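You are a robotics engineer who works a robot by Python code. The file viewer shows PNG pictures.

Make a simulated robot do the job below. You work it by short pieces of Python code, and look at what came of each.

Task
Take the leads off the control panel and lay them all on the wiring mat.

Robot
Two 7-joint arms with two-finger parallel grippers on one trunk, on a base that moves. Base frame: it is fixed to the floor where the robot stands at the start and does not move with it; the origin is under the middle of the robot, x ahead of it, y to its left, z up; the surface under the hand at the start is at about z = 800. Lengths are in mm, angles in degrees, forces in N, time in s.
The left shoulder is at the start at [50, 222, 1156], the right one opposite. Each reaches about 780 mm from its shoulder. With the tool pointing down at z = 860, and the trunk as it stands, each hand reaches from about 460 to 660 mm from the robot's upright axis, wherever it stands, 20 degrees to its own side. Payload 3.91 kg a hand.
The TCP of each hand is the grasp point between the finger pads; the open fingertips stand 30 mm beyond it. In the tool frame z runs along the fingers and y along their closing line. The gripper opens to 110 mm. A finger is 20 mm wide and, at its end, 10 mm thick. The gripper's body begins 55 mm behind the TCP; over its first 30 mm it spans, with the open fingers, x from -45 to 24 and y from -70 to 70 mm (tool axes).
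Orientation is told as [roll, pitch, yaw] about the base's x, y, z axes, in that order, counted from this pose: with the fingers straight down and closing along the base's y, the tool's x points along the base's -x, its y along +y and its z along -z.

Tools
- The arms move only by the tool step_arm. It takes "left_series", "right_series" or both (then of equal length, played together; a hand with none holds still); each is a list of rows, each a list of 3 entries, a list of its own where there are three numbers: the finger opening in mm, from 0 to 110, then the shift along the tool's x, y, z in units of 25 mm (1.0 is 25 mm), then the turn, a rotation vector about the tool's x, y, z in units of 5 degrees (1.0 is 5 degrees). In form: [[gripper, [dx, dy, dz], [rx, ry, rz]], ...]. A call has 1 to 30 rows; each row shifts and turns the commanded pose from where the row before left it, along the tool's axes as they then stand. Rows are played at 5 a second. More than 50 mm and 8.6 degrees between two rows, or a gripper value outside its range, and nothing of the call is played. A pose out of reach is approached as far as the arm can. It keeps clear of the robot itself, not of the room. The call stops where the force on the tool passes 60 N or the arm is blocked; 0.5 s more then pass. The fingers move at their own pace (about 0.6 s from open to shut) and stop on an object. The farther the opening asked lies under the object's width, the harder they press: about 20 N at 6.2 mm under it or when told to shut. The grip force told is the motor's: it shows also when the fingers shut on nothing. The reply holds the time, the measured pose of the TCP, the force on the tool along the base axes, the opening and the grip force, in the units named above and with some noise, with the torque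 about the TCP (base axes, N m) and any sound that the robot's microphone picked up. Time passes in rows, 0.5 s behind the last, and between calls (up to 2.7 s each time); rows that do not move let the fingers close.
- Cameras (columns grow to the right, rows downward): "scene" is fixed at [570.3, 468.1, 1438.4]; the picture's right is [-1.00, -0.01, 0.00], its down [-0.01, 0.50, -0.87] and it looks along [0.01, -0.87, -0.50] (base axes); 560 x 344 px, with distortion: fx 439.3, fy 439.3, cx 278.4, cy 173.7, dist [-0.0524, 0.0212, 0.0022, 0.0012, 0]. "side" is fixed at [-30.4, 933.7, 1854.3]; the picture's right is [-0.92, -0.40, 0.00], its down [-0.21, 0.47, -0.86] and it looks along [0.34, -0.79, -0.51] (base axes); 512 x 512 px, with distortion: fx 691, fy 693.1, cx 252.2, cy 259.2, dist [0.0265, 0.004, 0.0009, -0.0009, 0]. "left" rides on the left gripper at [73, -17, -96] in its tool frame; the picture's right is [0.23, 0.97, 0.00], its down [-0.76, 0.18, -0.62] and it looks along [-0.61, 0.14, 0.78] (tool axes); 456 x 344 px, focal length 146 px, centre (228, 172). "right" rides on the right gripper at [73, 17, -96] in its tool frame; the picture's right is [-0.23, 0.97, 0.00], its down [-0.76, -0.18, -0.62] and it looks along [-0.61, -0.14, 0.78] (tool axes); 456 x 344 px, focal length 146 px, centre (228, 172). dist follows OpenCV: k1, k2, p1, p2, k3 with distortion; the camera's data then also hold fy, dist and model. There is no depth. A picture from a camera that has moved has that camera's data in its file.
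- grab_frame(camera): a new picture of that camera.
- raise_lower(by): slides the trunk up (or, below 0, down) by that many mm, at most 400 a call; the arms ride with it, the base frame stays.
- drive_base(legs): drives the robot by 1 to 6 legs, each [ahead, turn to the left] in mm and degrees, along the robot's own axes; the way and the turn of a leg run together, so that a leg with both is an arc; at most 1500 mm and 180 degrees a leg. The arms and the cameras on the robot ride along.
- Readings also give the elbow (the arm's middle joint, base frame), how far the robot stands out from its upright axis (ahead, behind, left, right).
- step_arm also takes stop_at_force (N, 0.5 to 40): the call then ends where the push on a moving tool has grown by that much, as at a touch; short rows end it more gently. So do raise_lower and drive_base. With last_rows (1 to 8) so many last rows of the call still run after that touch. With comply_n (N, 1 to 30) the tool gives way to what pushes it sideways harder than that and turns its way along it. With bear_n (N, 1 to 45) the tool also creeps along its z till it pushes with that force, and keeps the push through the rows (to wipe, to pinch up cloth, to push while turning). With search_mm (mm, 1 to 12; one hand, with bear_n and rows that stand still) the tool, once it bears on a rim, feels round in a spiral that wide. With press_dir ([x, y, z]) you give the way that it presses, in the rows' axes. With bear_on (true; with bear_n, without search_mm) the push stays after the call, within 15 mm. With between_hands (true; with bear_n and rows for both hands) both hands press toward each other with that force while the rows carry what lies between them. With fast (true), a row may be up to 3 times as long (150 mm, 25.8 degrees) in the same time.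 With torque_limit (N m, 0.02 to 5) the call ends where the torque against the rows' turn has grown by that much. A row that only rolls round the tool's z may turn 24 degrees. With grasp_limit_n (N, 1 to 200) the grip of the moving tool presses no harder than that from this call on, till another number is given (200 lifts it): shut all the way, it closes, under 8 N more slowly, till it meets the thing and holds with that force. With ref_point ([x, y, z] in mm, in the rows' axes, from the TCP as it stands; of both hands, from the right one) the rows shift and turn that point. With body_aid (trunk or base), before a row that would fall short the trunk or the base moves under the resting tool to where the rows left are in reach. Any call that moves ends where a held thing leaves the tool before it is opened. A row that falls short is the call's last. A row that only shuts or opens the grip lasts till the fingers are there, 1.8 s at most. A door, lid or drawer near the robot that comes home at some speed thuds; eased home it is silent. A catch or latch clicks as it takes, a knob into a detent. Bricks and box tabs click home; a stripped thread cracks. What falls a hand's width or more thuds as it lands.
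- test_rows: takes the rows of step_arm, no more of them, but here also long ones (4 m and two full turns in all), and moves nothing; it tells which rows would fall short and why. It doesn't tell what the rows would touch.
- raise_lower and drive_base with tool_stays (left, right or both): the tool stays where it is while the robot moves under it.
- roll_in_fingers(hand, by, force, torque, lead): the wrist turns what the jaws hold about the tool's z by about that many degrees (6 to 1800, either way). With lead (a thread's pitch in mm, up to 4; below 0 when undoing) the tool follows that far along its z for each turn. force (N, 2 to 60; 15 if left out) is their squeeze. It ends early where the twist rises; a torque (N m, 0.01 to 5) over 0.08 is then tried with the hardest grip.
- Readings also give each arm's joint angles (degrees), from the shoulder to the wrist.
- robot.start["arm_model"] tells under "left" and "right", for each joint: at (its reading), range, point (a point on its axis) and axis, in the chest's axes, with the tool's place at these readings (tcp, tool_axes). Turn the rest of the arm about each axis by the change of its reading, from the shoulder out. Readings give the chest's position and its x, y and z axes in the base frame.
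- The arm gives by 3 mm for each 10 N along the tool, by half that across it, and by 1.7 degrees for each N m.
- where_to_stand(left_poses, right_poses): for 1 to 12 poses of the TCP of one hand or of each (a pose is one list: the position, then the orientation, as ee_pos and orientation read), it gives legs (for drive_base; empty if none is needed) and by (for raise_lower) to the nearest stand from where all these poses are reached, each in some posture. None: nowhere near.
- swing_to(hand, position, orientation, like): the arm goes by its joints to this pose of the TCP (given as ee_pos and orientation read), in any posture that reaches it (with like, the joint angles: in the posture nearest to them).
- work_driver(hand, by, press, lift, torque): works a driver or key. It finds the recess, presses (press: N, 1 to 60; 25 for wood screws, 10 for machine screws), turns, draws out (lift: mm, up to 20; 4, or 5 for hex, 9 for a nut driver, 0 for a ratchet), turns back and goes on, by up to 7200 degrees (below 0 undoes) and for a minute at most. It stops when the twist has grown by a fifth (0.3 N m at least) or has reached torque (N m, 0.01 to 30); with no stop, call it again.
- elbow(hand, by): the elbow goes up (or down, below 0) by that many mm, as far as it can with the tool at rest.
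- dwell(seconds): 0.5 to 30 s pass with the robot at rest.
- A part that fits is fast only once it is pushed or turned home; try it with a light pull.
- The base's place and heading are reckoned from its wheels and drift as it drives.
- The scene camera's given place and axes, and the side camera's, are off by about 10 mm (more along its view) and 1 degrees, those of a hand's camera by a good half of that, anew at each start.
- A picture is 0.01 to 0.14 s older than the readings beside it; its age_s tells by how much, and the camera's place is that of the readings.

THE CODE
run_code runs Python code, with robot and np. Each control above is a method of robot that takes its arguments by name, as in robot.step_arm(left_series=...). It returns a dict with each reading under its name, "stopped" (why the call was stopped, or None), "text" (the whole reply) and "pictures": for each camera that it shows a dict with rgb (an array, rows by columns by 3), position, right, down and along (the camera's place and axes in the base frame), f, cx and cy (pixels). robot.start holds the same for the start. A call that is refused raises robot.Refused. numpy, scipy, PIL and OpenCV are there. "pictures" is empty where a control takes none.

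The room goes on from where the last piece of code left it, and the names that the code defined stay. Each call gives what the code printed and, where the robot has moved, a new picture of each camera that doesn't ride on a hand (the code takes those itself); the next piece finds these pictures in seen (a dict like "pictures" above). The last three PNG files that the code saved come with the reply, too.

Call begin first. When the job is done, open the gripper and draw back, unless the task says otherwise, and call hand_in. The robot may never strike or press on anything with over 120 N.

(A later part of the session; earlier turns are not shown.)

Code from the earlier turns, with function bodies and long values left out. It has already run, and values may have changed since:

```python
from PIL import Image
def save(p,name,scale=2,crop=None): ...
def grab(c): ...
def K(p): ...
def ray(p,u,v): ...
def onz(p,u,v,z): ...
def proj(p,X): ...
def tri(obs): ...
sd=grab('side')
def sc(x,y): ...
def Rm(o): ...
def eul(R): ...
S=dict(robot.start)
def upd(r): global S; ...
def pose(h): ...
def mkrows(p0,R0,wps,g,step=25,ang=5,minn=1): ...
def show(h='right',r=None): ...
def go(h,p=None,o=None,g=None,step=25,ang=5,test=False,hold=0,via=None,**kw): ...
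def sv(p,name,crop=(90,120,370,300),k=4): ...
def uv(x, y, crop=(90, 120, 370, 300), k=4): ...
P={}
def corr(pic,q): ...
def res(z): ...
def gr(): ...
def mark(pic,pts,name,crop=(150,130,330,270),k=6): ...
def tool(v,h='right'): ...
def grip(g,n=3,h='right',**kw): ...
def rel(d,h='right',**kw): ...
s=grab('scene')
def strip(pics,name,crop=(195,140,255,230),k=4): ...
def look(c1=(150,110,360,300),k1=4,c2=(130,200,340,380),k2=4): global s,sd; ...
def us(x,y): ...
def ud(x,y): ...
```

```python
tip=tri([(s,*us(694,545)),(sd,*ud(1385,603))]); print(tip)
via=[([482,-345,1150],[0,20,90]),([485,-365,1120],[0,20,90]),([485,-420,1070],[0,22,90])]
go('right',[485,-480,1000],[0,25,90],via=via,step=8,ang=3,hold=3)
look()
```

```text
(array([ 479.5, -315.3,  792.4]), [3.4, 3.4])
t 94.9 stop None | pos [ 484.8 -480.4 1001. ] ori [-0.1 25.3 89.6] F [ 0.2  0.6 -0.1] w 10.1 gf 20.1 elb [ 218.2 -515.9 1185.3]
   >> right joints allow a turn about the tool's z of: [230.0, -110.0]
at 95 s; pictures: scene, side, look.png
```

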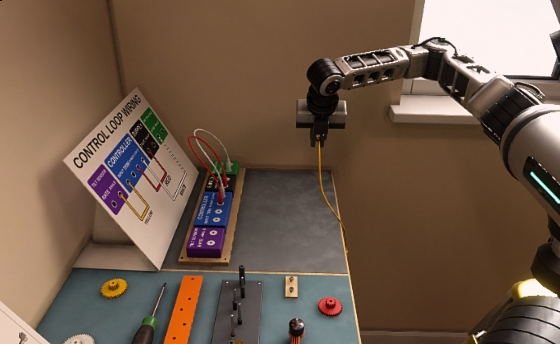

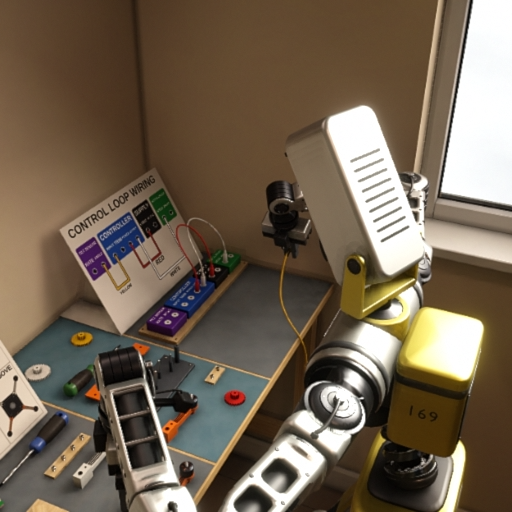

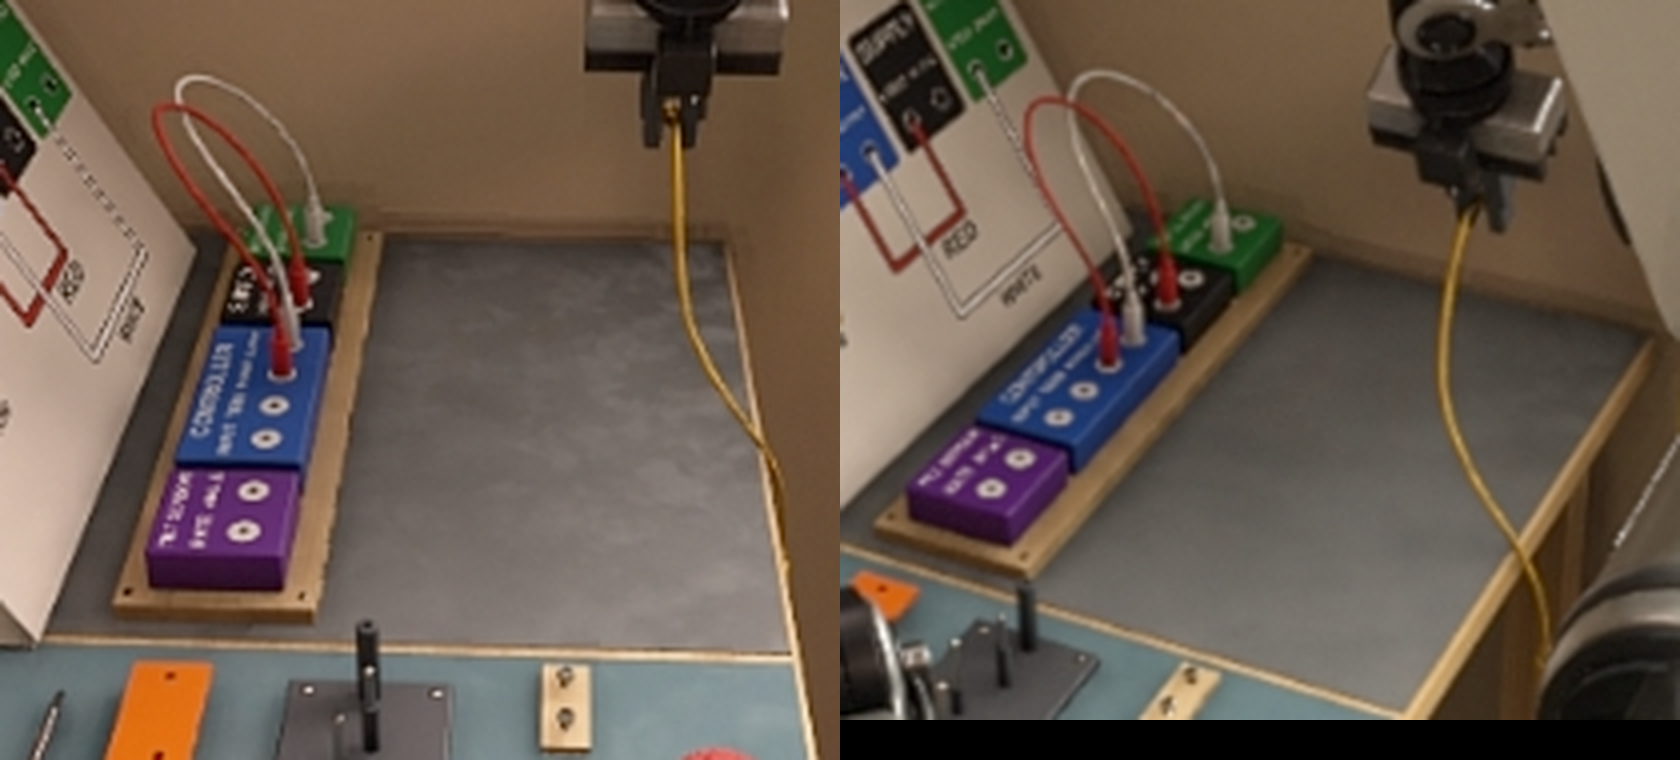

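```python
go('right',[430,-430,1100],[0,20,90],step=8,stop_at_force=4)
go('right',[430,-400,1195],[0,20,90],step=8,stop_at_force=4,hold=3)
look((150,60,400,320),3,(130,170,380,400),3)
```

```text
t 101.7 stop None | pos [ 430.  -430.5 1100.3] ori [ 0.1 20.  89.9] F [ 0.1 -0.9 -0.6] w 10.1 gf 20.5 elb [ 199.1 -514.4 1207.9]
   >> right joints allow a turn about the tool's z of: [230.0, -110.0]
t 104.9 stop None | pos [ 431.7 -407.6 1163.9] ori [ 0.1 20.  89.9] F [-1.2  0.8 -0.5] w 10.1 gf 19.8 elb [ 199.8 -499.2 1265.2]
   >> right hand out of reach, approached as far as the arm can: row 10 (row 10: joint 1, 6 at its end (1 is at the shoulder); short by 8.0 mm and 0.0 degrees)
   >> right joints allow a turn about the tool's z of: [230.0, -110.0]
at 105 s; pictures: scene, side, look.png
```

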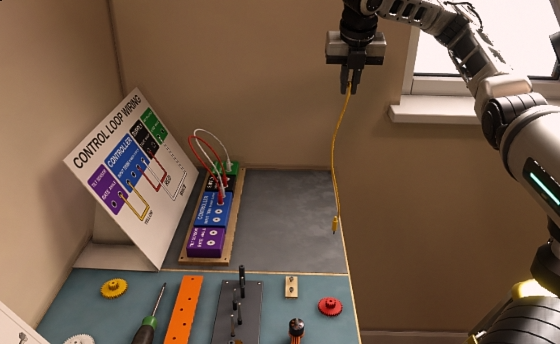

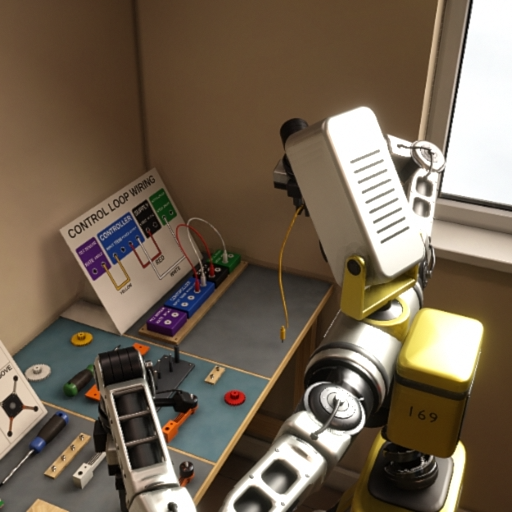

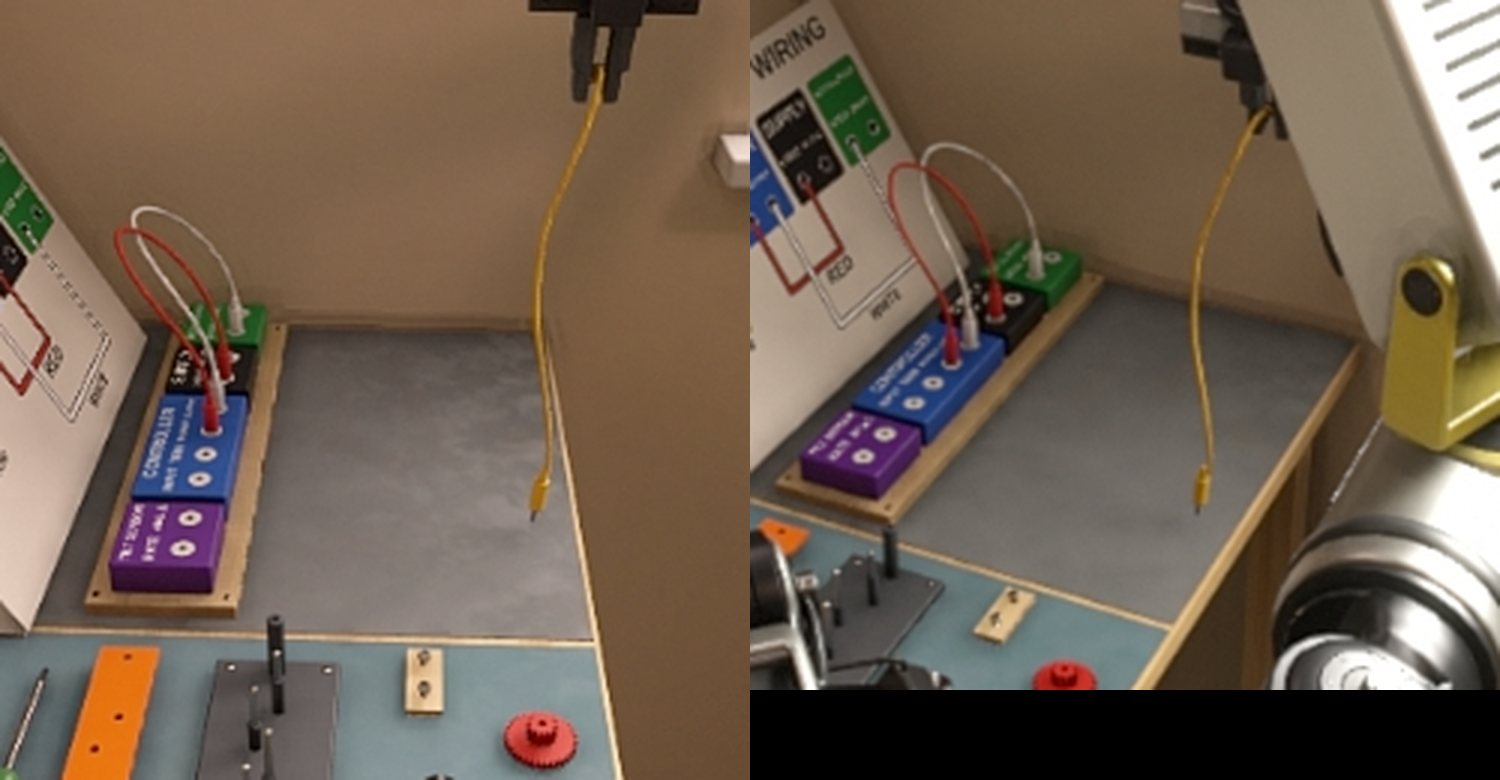

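```python
go('right',[470,-380,1175],[0,15,90],step=8)
go('right',[545,-325,1178],[0,15,90],step=6,hold=10)
look()
```

```text
t 109.7 stop None | pos [ 469.9 -380.5 1176.3] ori [-0.2 14.8 90.1] F [-0.5  0.8 -0.9] w 10.1 gf 20.3 elb [ 241.6 -484.5 1280. ]
   >> right joints allow a turn about the tool's z of: [230.0, -110.0]
t 115.0 stop None | pos [ 545.2 -326.4 1176.5] ori [-0.2 14.9 90.1] F [0.4 0.1 0.4] w 10.1 gf 20.1 elb [ 304.5 -430.6 1318.5]
   >> right joints allow a turn about the tool's z of: [230.0, -120.0]
at 115 s; pictures: scene, side, look.png
```

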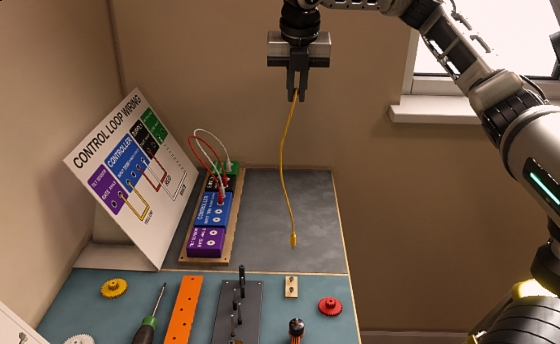

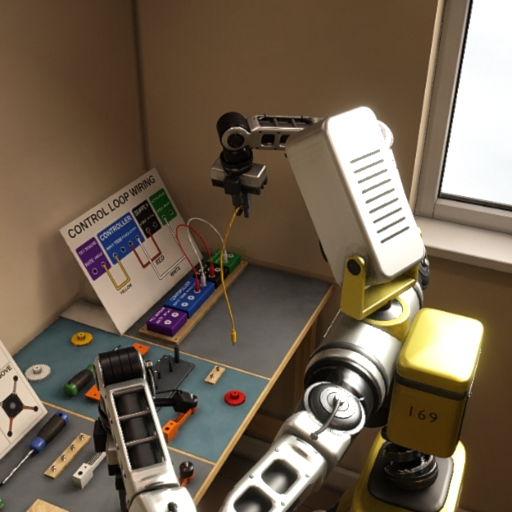

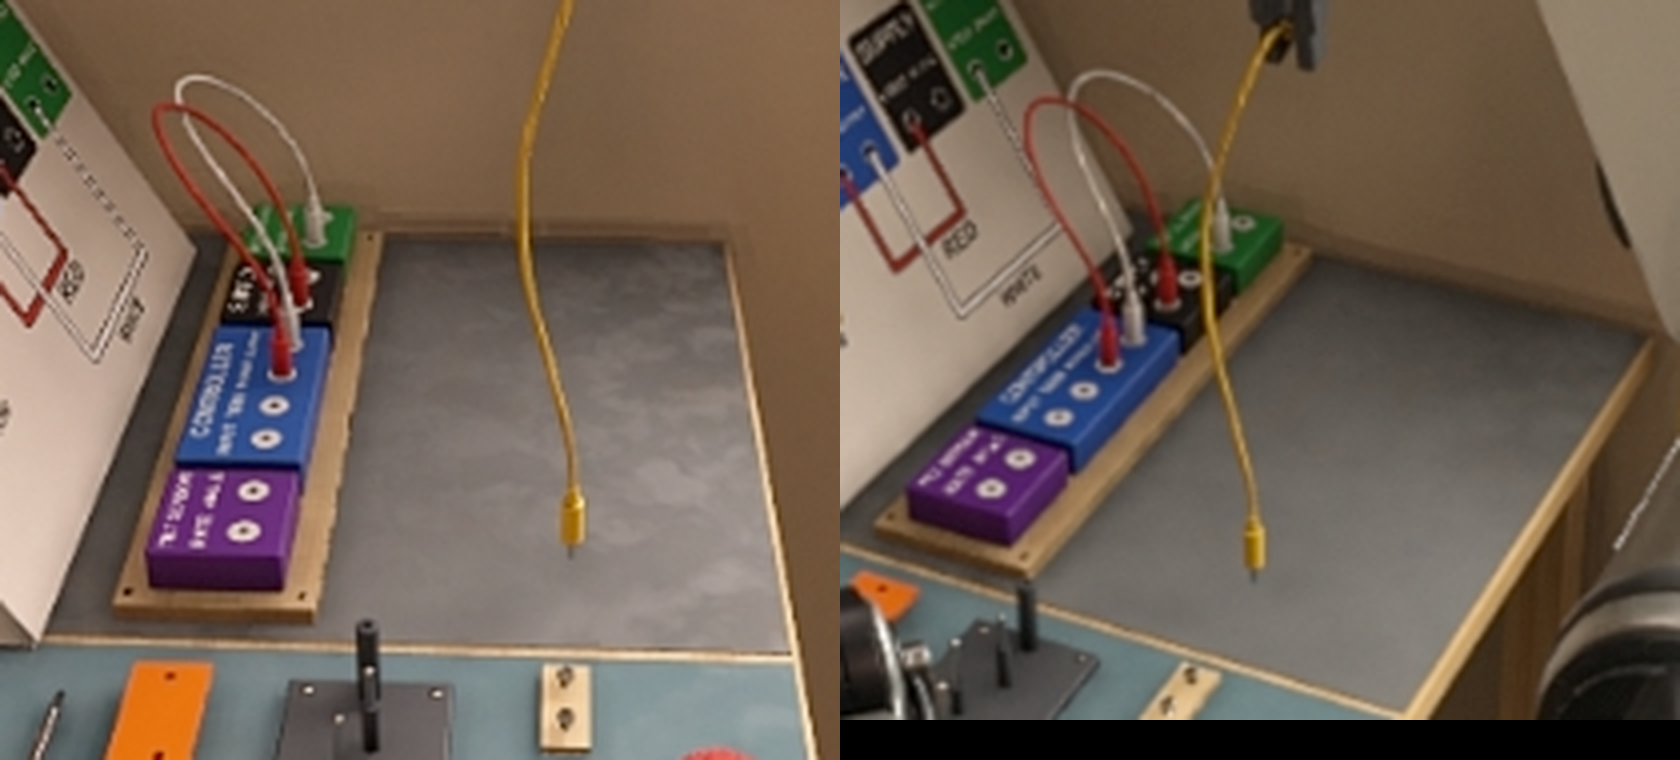

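```python
print(tri([(s,*us(570,557)),(sd,*ud(1254,583))]))
def film(fr,name='film.png',crop=(170,100,360,290),k=2):
    ims=[np.array(Image.fromarray(f['rgb']).crop(crop).resize(((crop[2]-crop[0])*k,(crop[3]-crop[1])*k),Image.LANCZOS)) for f in fr]
    Image.fromarray((255*(np.hstack(ims)/255.)**0.8).astype(np.uint8)).save(name)
fr=[]
for p_ in ([545,-335,1155],[545,-375,1135],[540,-420,1105]):
    go('right',p_,[0,18,90],step=6,hold=2); fr.append(grab('scene'))
film(fr); look()
```

```text
(array([ 550.9, -278.8,  812.4]), [4.0, 4.0])
t 116.3 stop None | pos [ 543.6 -334.1 1155.8] ori [ 0.3 18.3 89.8] F [ 0.   0.2 -0.3] w 10.1 gf 19.8 elb [ 302.9 -432.7 1313.4]
   >> right joints allow a turn about the tool's z of: [230.0, -120.0]
t 118.4 stop None | pos [ 545.4 -375.7 1133.8] ori [ 0.  17.7 90.1] F [ 0.3  0.2 -0.1] w 10.1 gf 19.6 elb [ 294.9 -455.8 1298.4]
   >> right joints allow a turn about the tool's z of: [230.0, -110.0]
t 120.8 stop None | pos [ 540.8 -418.6 1106.4] ori [-0.1 18.2 90.1] F [-0.2 -0.1  0.7] w 10.1 gf 20.1 elb [ 277.9 -481.  1266.3]
   >> right joints allow a turn about the tool's z of: [230.0, -100.0]
at 121 s; pictures: scene, side, film.png, look.png
```

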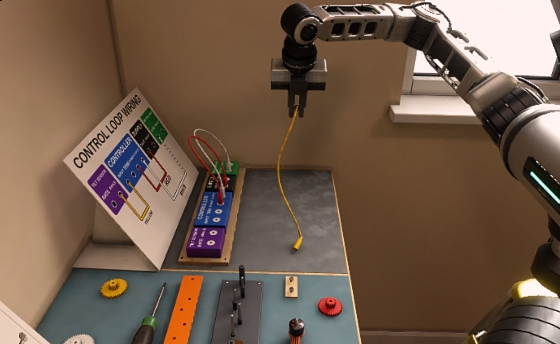

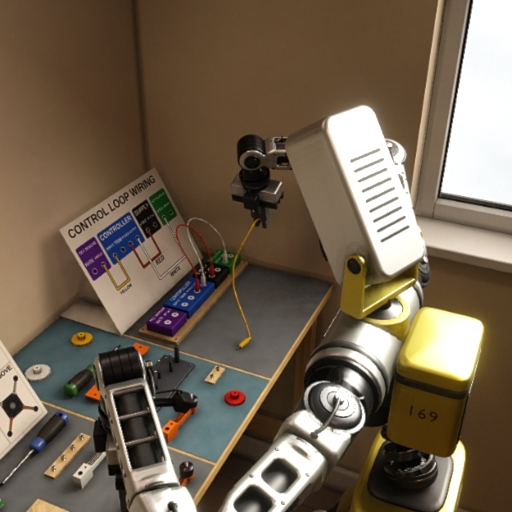

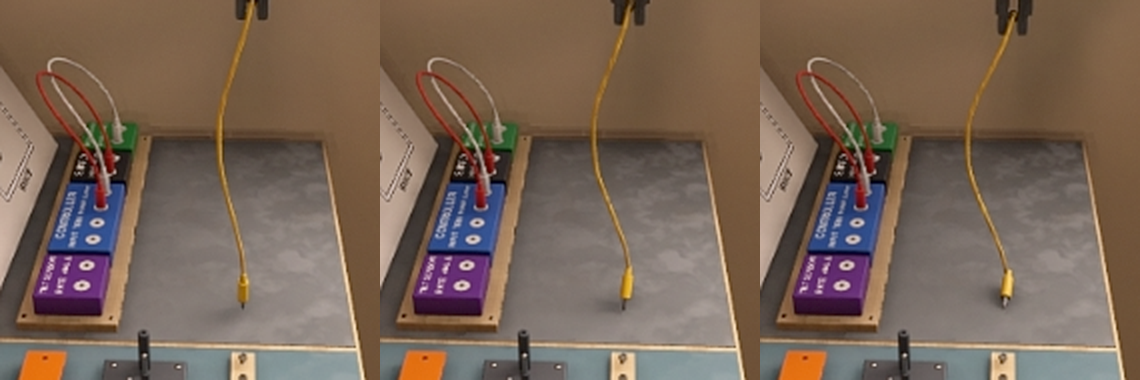

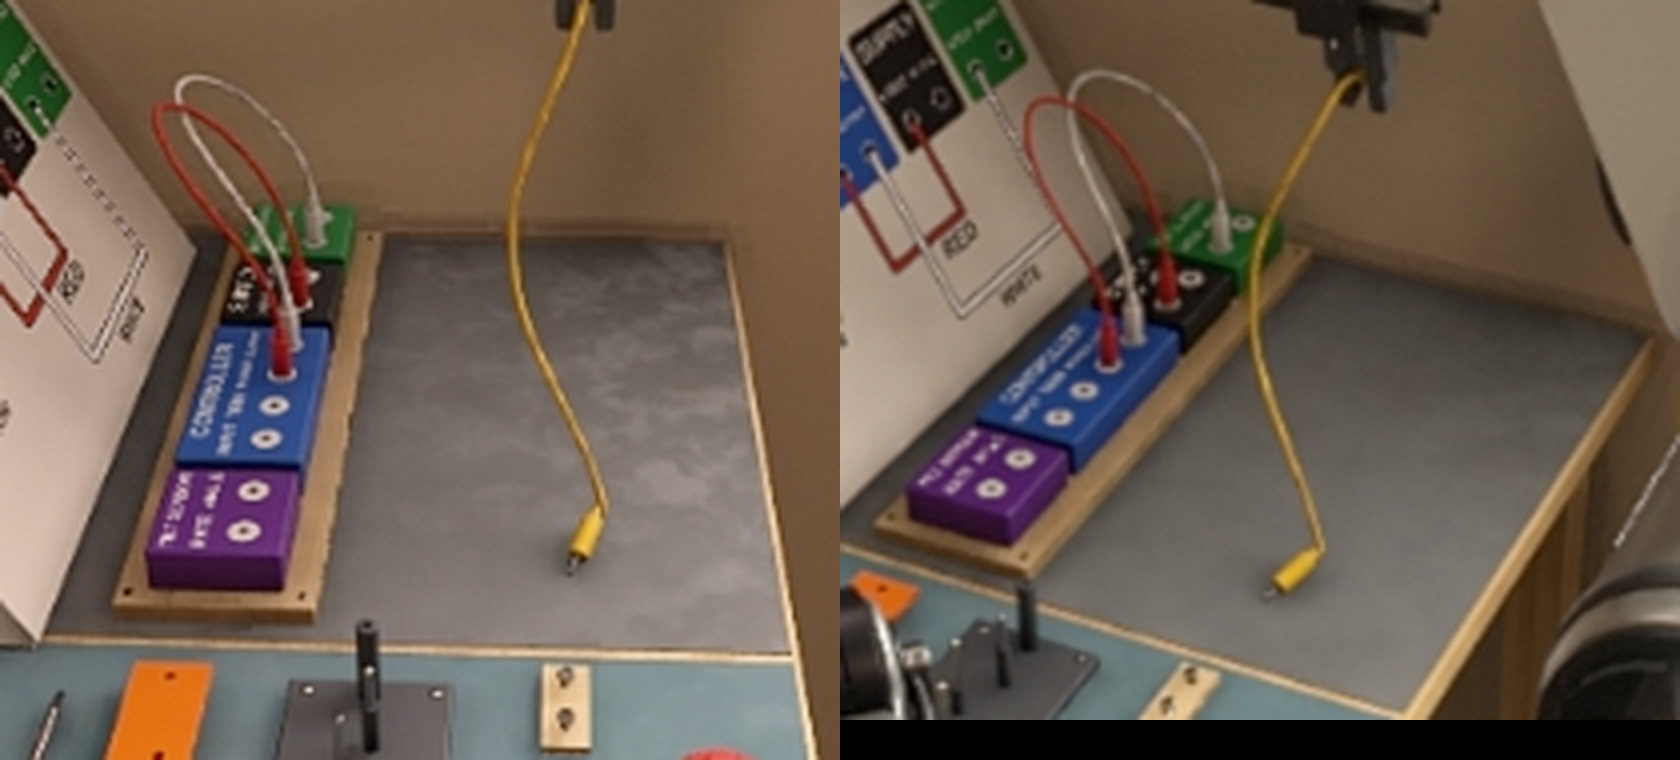

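```python
fr=[]
for p_ in ([535,-470,1065],[530,-510,1020],[525,-540,970]):
    go('right',p_,[0,22,90],step=8,hold=2); fr.append(grab('scene'))
film(fr); look()
```

```text
t 124.5 stop None | pos [ 535.6 -470.8 1063.1] ori [-0.1 21.7 90. ] F [0.7 0.1 0.6] w 10.1 gf 20.3 elb [ 260.2 -494.4 1231.5]
   >> right joints allow a turn about the tool's z of: [240.0, -100.0]
t 126.7 stop None | pos [ 529.  -509.9 1022.6] ori [ 0.1 22.1 90.1] F [ 0.8 -0.3  0.2] w 10.1 gf 19.8 elb [ 249.6 -506.2 1207. ]
   >> right joints allow a turn about the tool's z of: [240.0, -100.0]
t 128.9 stop None | pos [ 524.7 -541.1  969.7] ori [ 0.1 22.1 90.1] F [-0.4  0.1  0. ] w 10.1 gf 19.8 elb [ 240.  -511.2 1185.2]
   >> right joints allow a turn about the tool's z of: [240.0, -90.0]
at 129 s; pictures: scene, side, film.png, look.png
```

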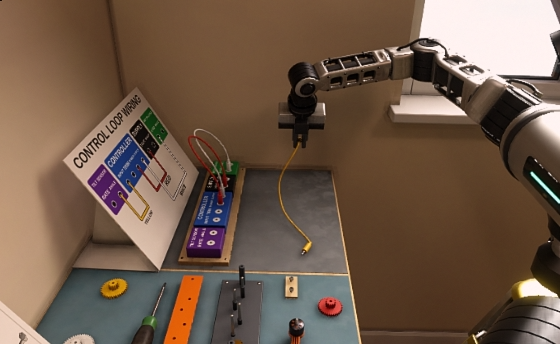

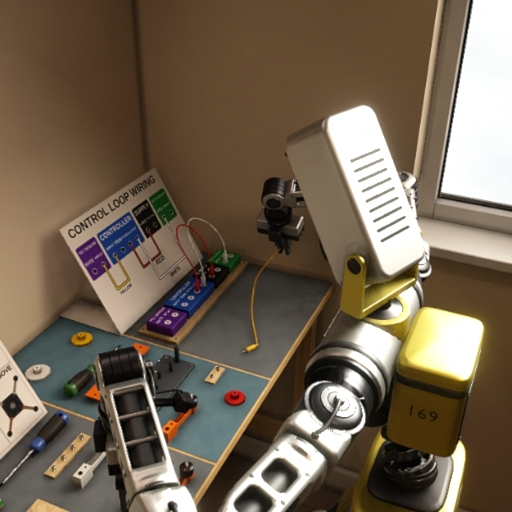

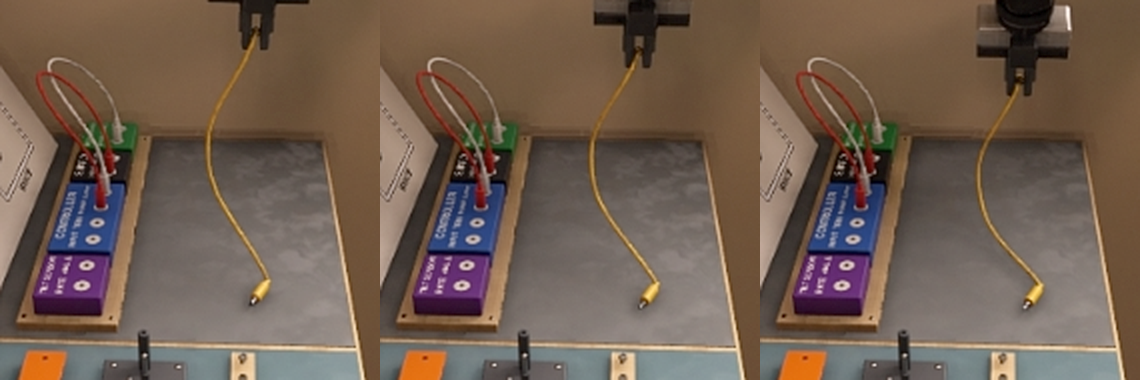

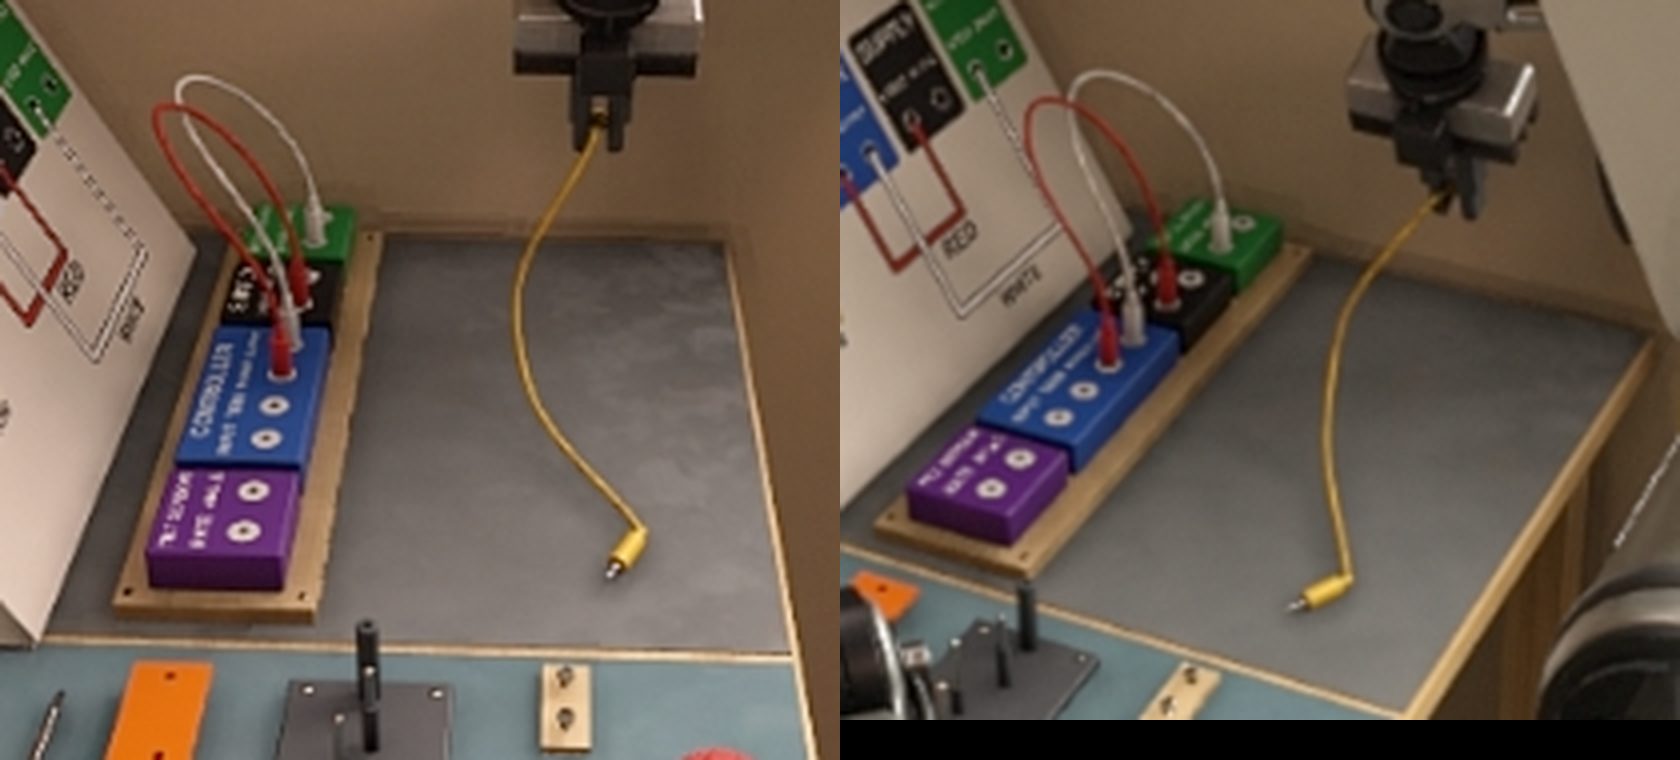

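```python
fr=[]
for p_,o_ in (([515,-560,915],[0,26,80]),([505,-575,870],[0,30,72]),([500,-578,845],[0,32,70])):
    go('right',p_,o_,step=8,hold=2,stop_at_force=6); fr.append(grab('scene'))
film(fr); look()
```

```text
t 131.8 stop None | pos [ 516.2 -559.4  916.3] ori [-0.5 26.3 79.6] F [-0.7 -0.5 -0.1] w 10.1 gf 20.1 elb [ 256.2 -505.  1171. ]
   >> right joints allow a turn about the tool's z of: [230.0, -110.0]
t 134.4 stop None | pos [ 504.6 -574.1  869.6] ori [ 0.1 29.5 72.2] F [ 0.4 -0.2  0.3] w 10.1 gf 20.4 elb [ 271.9 -502.1 1156.7]
   >> right joints allow a turn about the tool's z of: [230.0, -110.0]
t 136.0 stop None | pos [ 499.8 -579.1  844.1] ori [ 0.3 32.4 70.2] F [-0.4  0.3 -0.6] w 10.1 gf 19.6 elb [ 284.9 -498.1 1142.6]
   >> right joints allow a turn about the tool's z of: [220.0, -120.0]
at 136 s; pictures: scene, side, film.png, look.png
```

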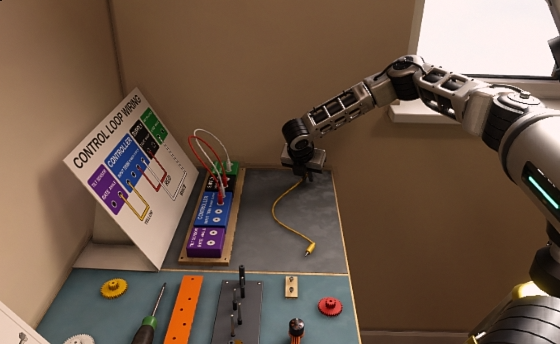

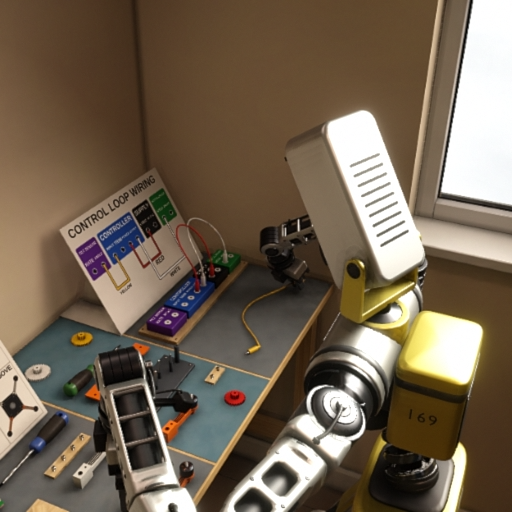

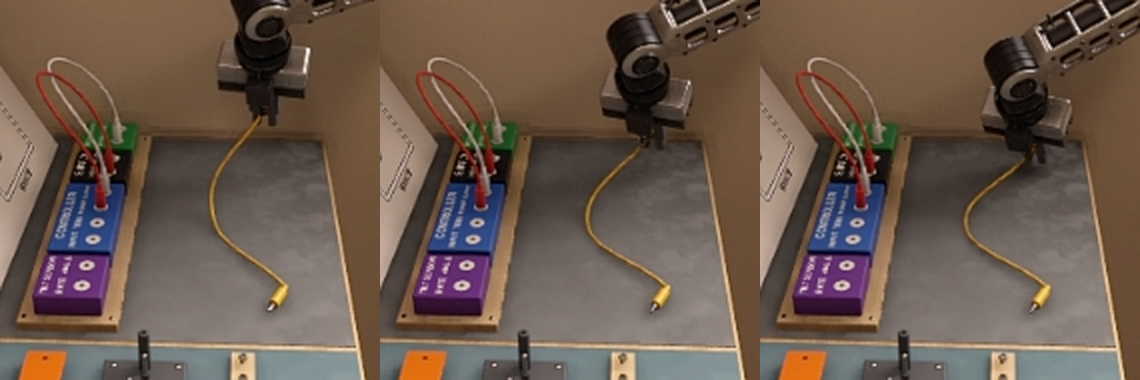

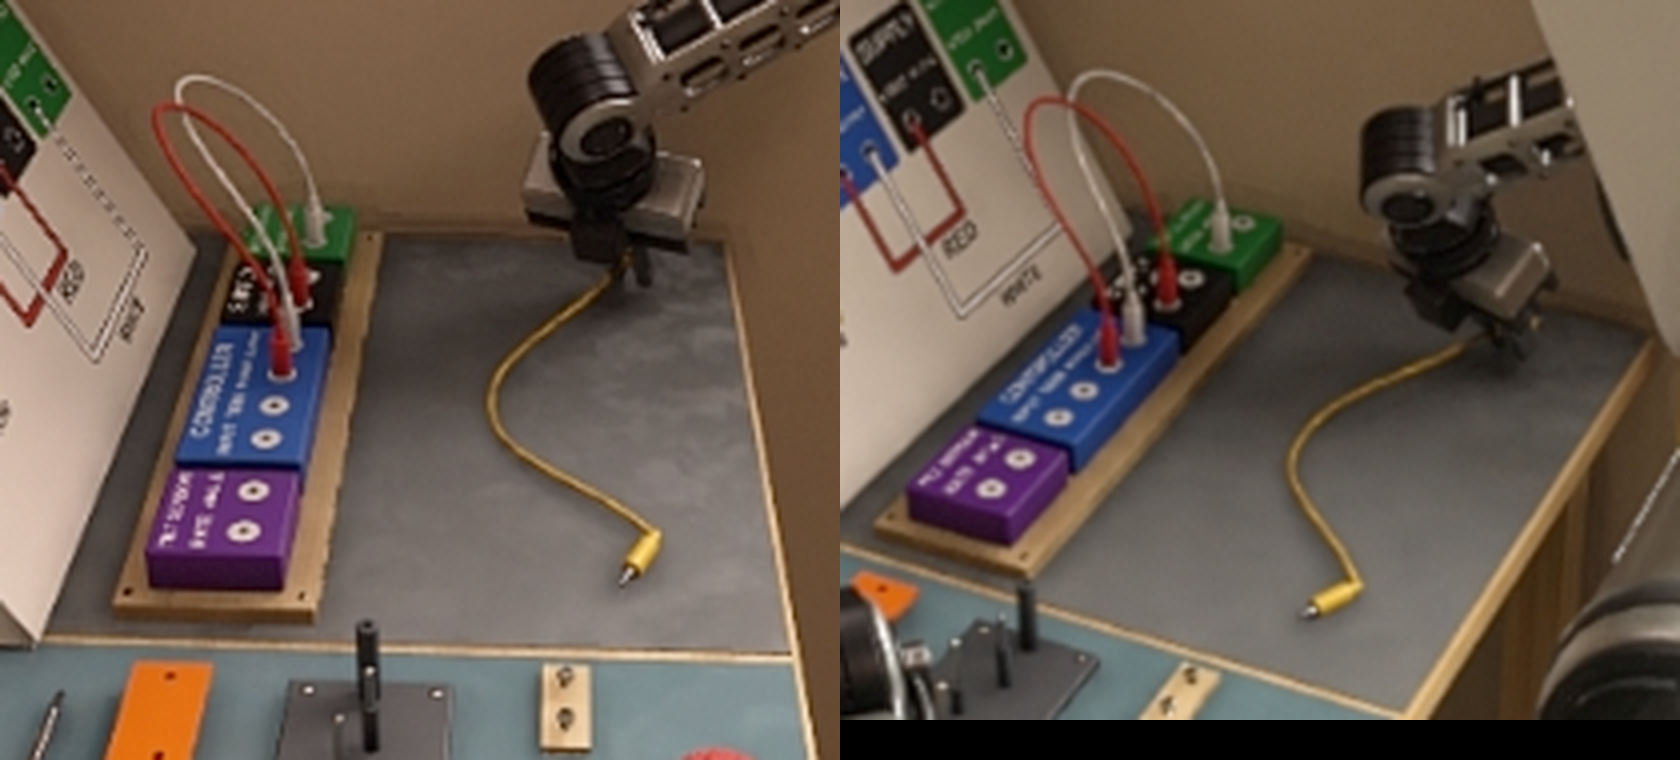

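```python
go('right',[495,-585,833],[0,32,70],step=3,stop_at_force=3)
grip(34,5)
rel([8,20,70],step=8)
look()
```

```text
t 137.4 stop None | pos [ 494.7 -582.5  833.7] ori [-0.1 32.1 69.9] F [-0.1  0.3 -0.6] w 10.1 gf 20.1 elb [ 281.2 -496.8 1144.5]
   >> right joints allow a turn about the tool's z of: [220.0, -120.0]
t 138.8 stop None | pos [ 494.7 -582.8  833.9] ori [ 0.  31.7 69.9] F [ 0.3  0.1 -0.5] w 34.0 gf 0.1 elb [ 281.2 -496.8 1144.5]
   >> right joints allow a turn about the tool's z of: [220.0, -120.0]
t 141.4 stop None | pos [ 503.9 -564.2  901.2] ori [ 0.  31.7 69.9] F [-0.1  0.4 -0.2] w 34.0 gf 0.1 elb [ 267.  -502.5 1158.2]
   >> right joints allow a turn about the tool's z of: [220.0, -120.0]
at 141 s; pictures: scene, side, look.png
```

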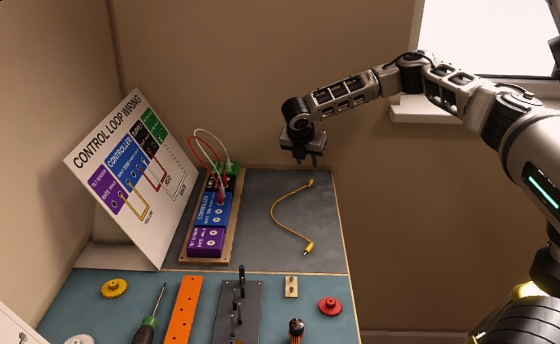

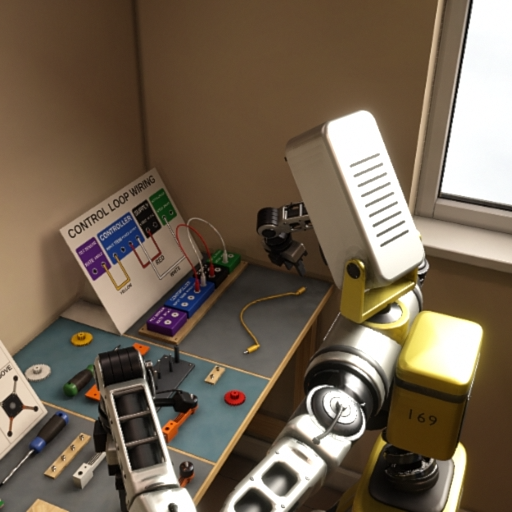

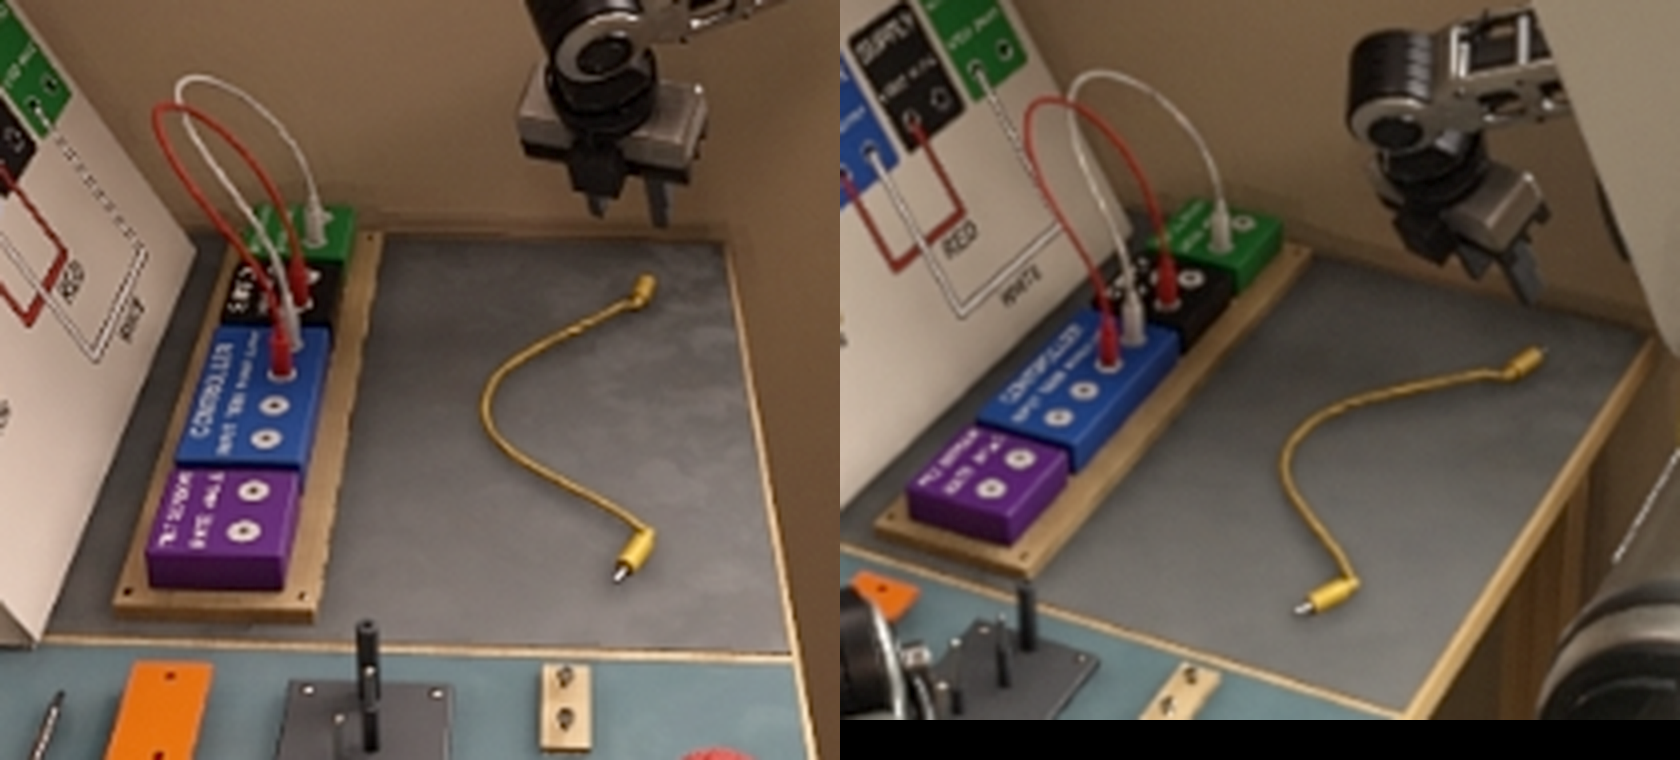

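```python
go('right',[650,-423,910],[0,-45,0],g=21,via=[([530,-480,960],[0,15,55]),([590,-430,960],[0,-20,15])],step=15,test=True)
go('right',[650,-423,910],[0,-45,0],g=21,via=[([530,-480,960],[0,15,55]),([590,-430,960],[0,-20,15])],step=15)
go('right',[685,-423,878],[0,-45,0],step=10,hold=2)
a=gr(); mark(a,[P['r1'],P['r1']+[0,0,26],tool([0,0,20])],'a.png')
look()
```

```text
every row is in reach
t 146.8 stop None | pos [ 649.1 -421.4  911.4] ori [  0.  -45.2  -0.1] F [-0.7 -0.8  0. ] w 21.1 gf 0.1 elb [ 255.1 -507.1 1145.3]
   >> right joints allow a turn about the tool's z of: [130.0, -230.0]
t 148.5 stop None | pos [ 685.1 -425.1  878.1] ori [ -0.1 -45.2   0. ] F [ 0.3 -1.1 -0.5] w 21.1 gf 0.0 elb [ 293.  -489.6 1132.1]
   >> right joints allow a turn about the tool's z of: [140.0, -240.0]
at 149 s; pictures: scene, side, a.png, look.png
```

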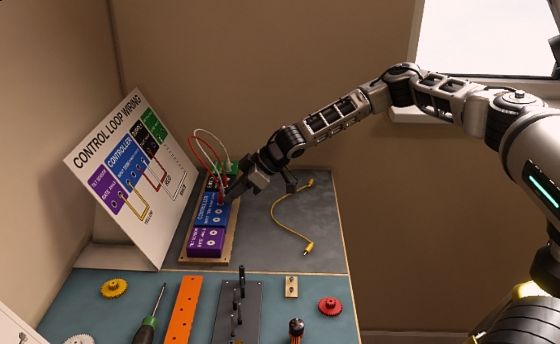

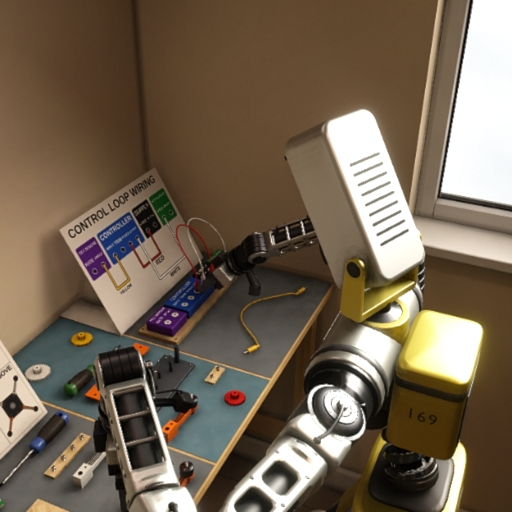

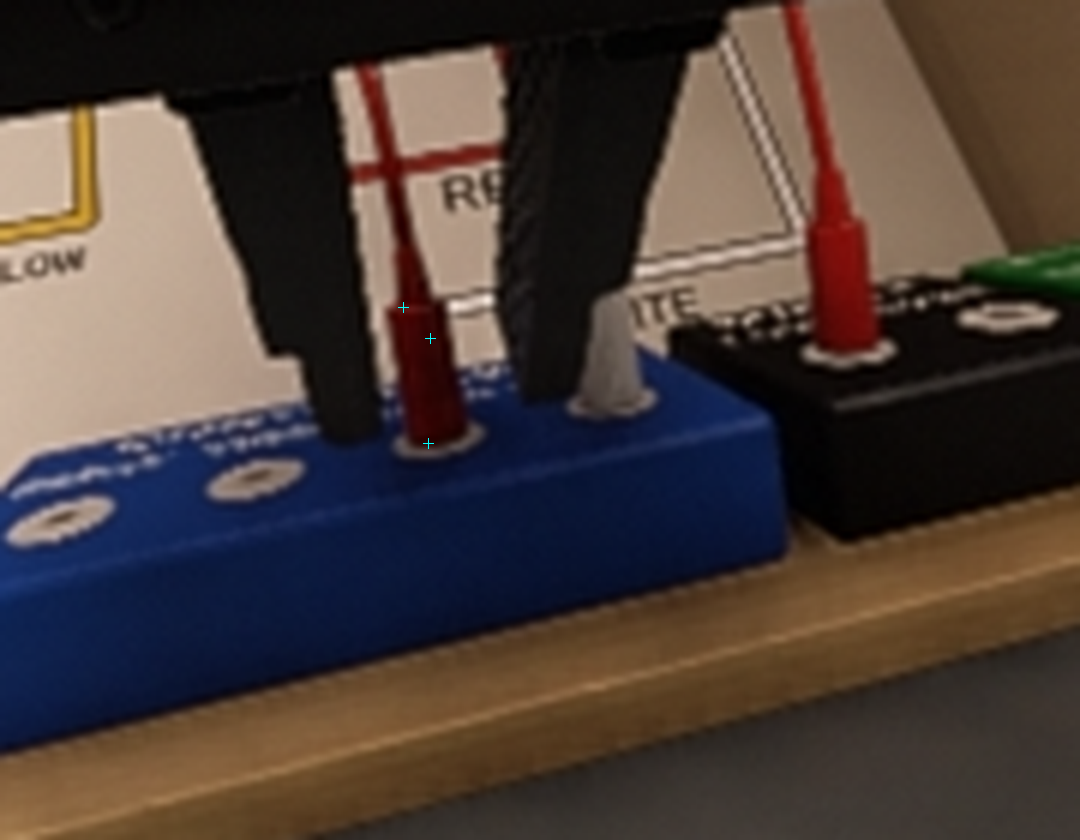

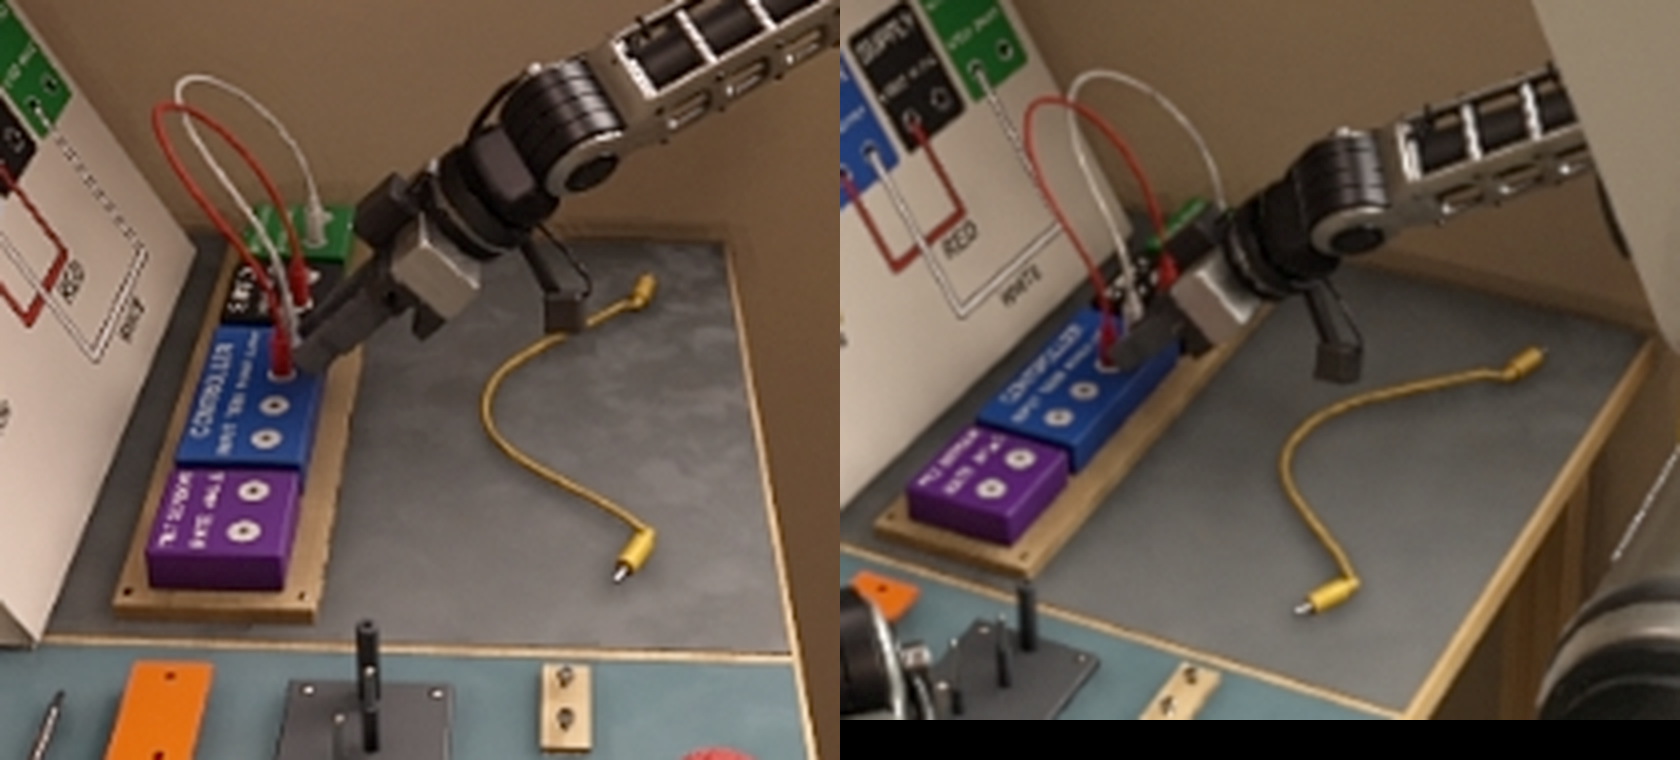

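```python
print(S['right_joint angles'])
upd(robot.elbow(hand='right',by=-110)); show(); print(S['right_joint angles'])
go('right',[697,-424,874],[0,-45,0],step=5,hold=2,stop_at_force=5)
a=gr(); mark(a,[P['r1'],P['r1']+[0,0,26],tool([0,0,20])],'a.png')
```

```text
[83.0, 67.5, -107.8, 85.9, 56.4, -25.6, 43.5]
t 150.8 stop None | pos [ 686.1 -425.2  877.6] ori [  0.  -44.7   0. ] F [ 0.5 -0.6 -0.1] w 21.1 gf 0.0 elb [ 268.3 -468.9 1024.4]
[32.5, 59.1, -35.2, 85.5, 51.4, -46.1, 18.4]
t 151.9 stop None | pos [ 695.2 -423.9  873.6] ori [ -0.1 -45.2  -0.1] F [-0.2  0.  -0.3] w 21.1 gf 0.0 elb [ 273.7 -467.5 1018.1]
   >> right joints allow a turn about the tool's z of: [290.0, -210.0]
at 152 s; pictures: scene, side, a.png
```

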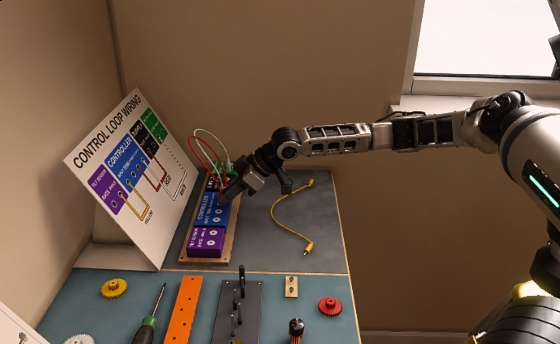

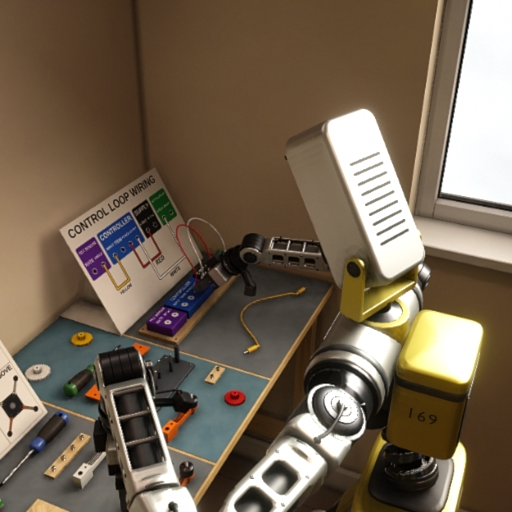

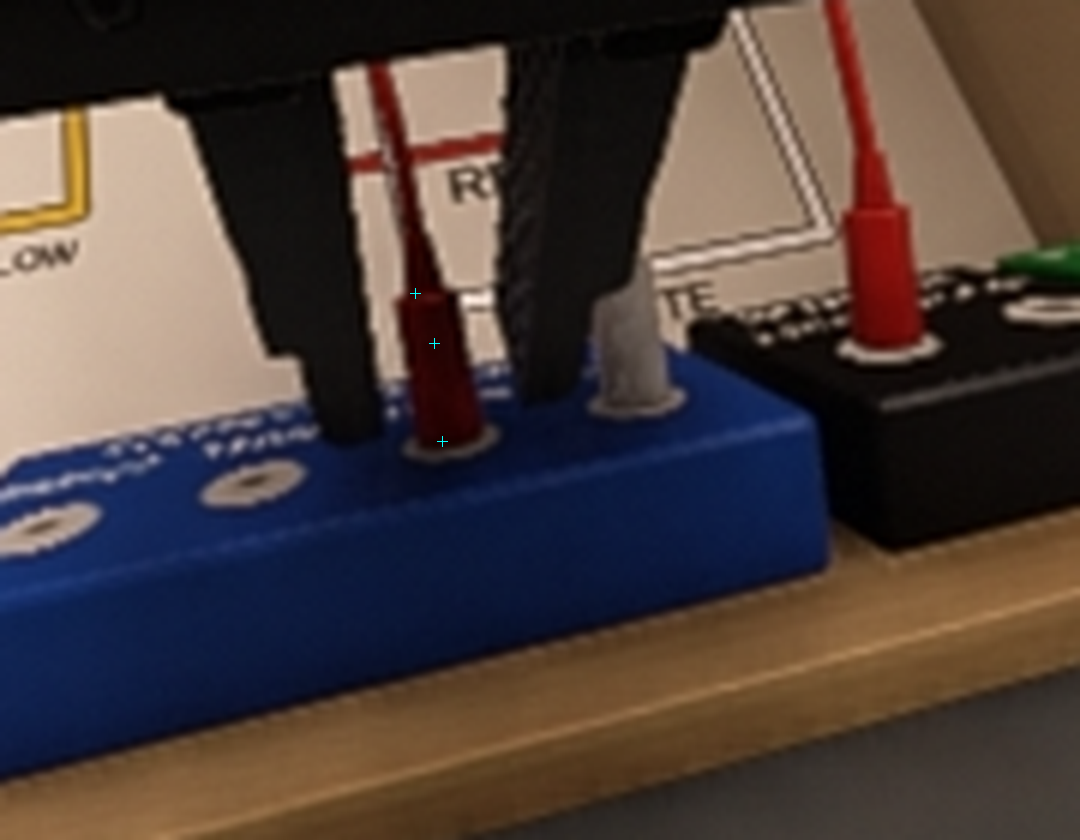

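```python
go('right',[712,-424,871],[0,-45,0],step=4,hold=2,stop_at_force=4)
a=gr(); mark(a,[P['r1'],P['r1']+[0,0,26],tool([0,0,20])],'a.png')
```

```text
t 153.5 stop None | pos [ 711.9 -422.   870.9] ori [ -0.1 -45.2  -0.1] F [ 0.7  0.3 -0.5] w 21.1 gf 0.1 elb [ 287.7 -452.9 1014.8]
   >> right joints allow a turn about the tool's z of: [290.0, -200.0]
at 154 s; pictures: scene, side, a.png
```

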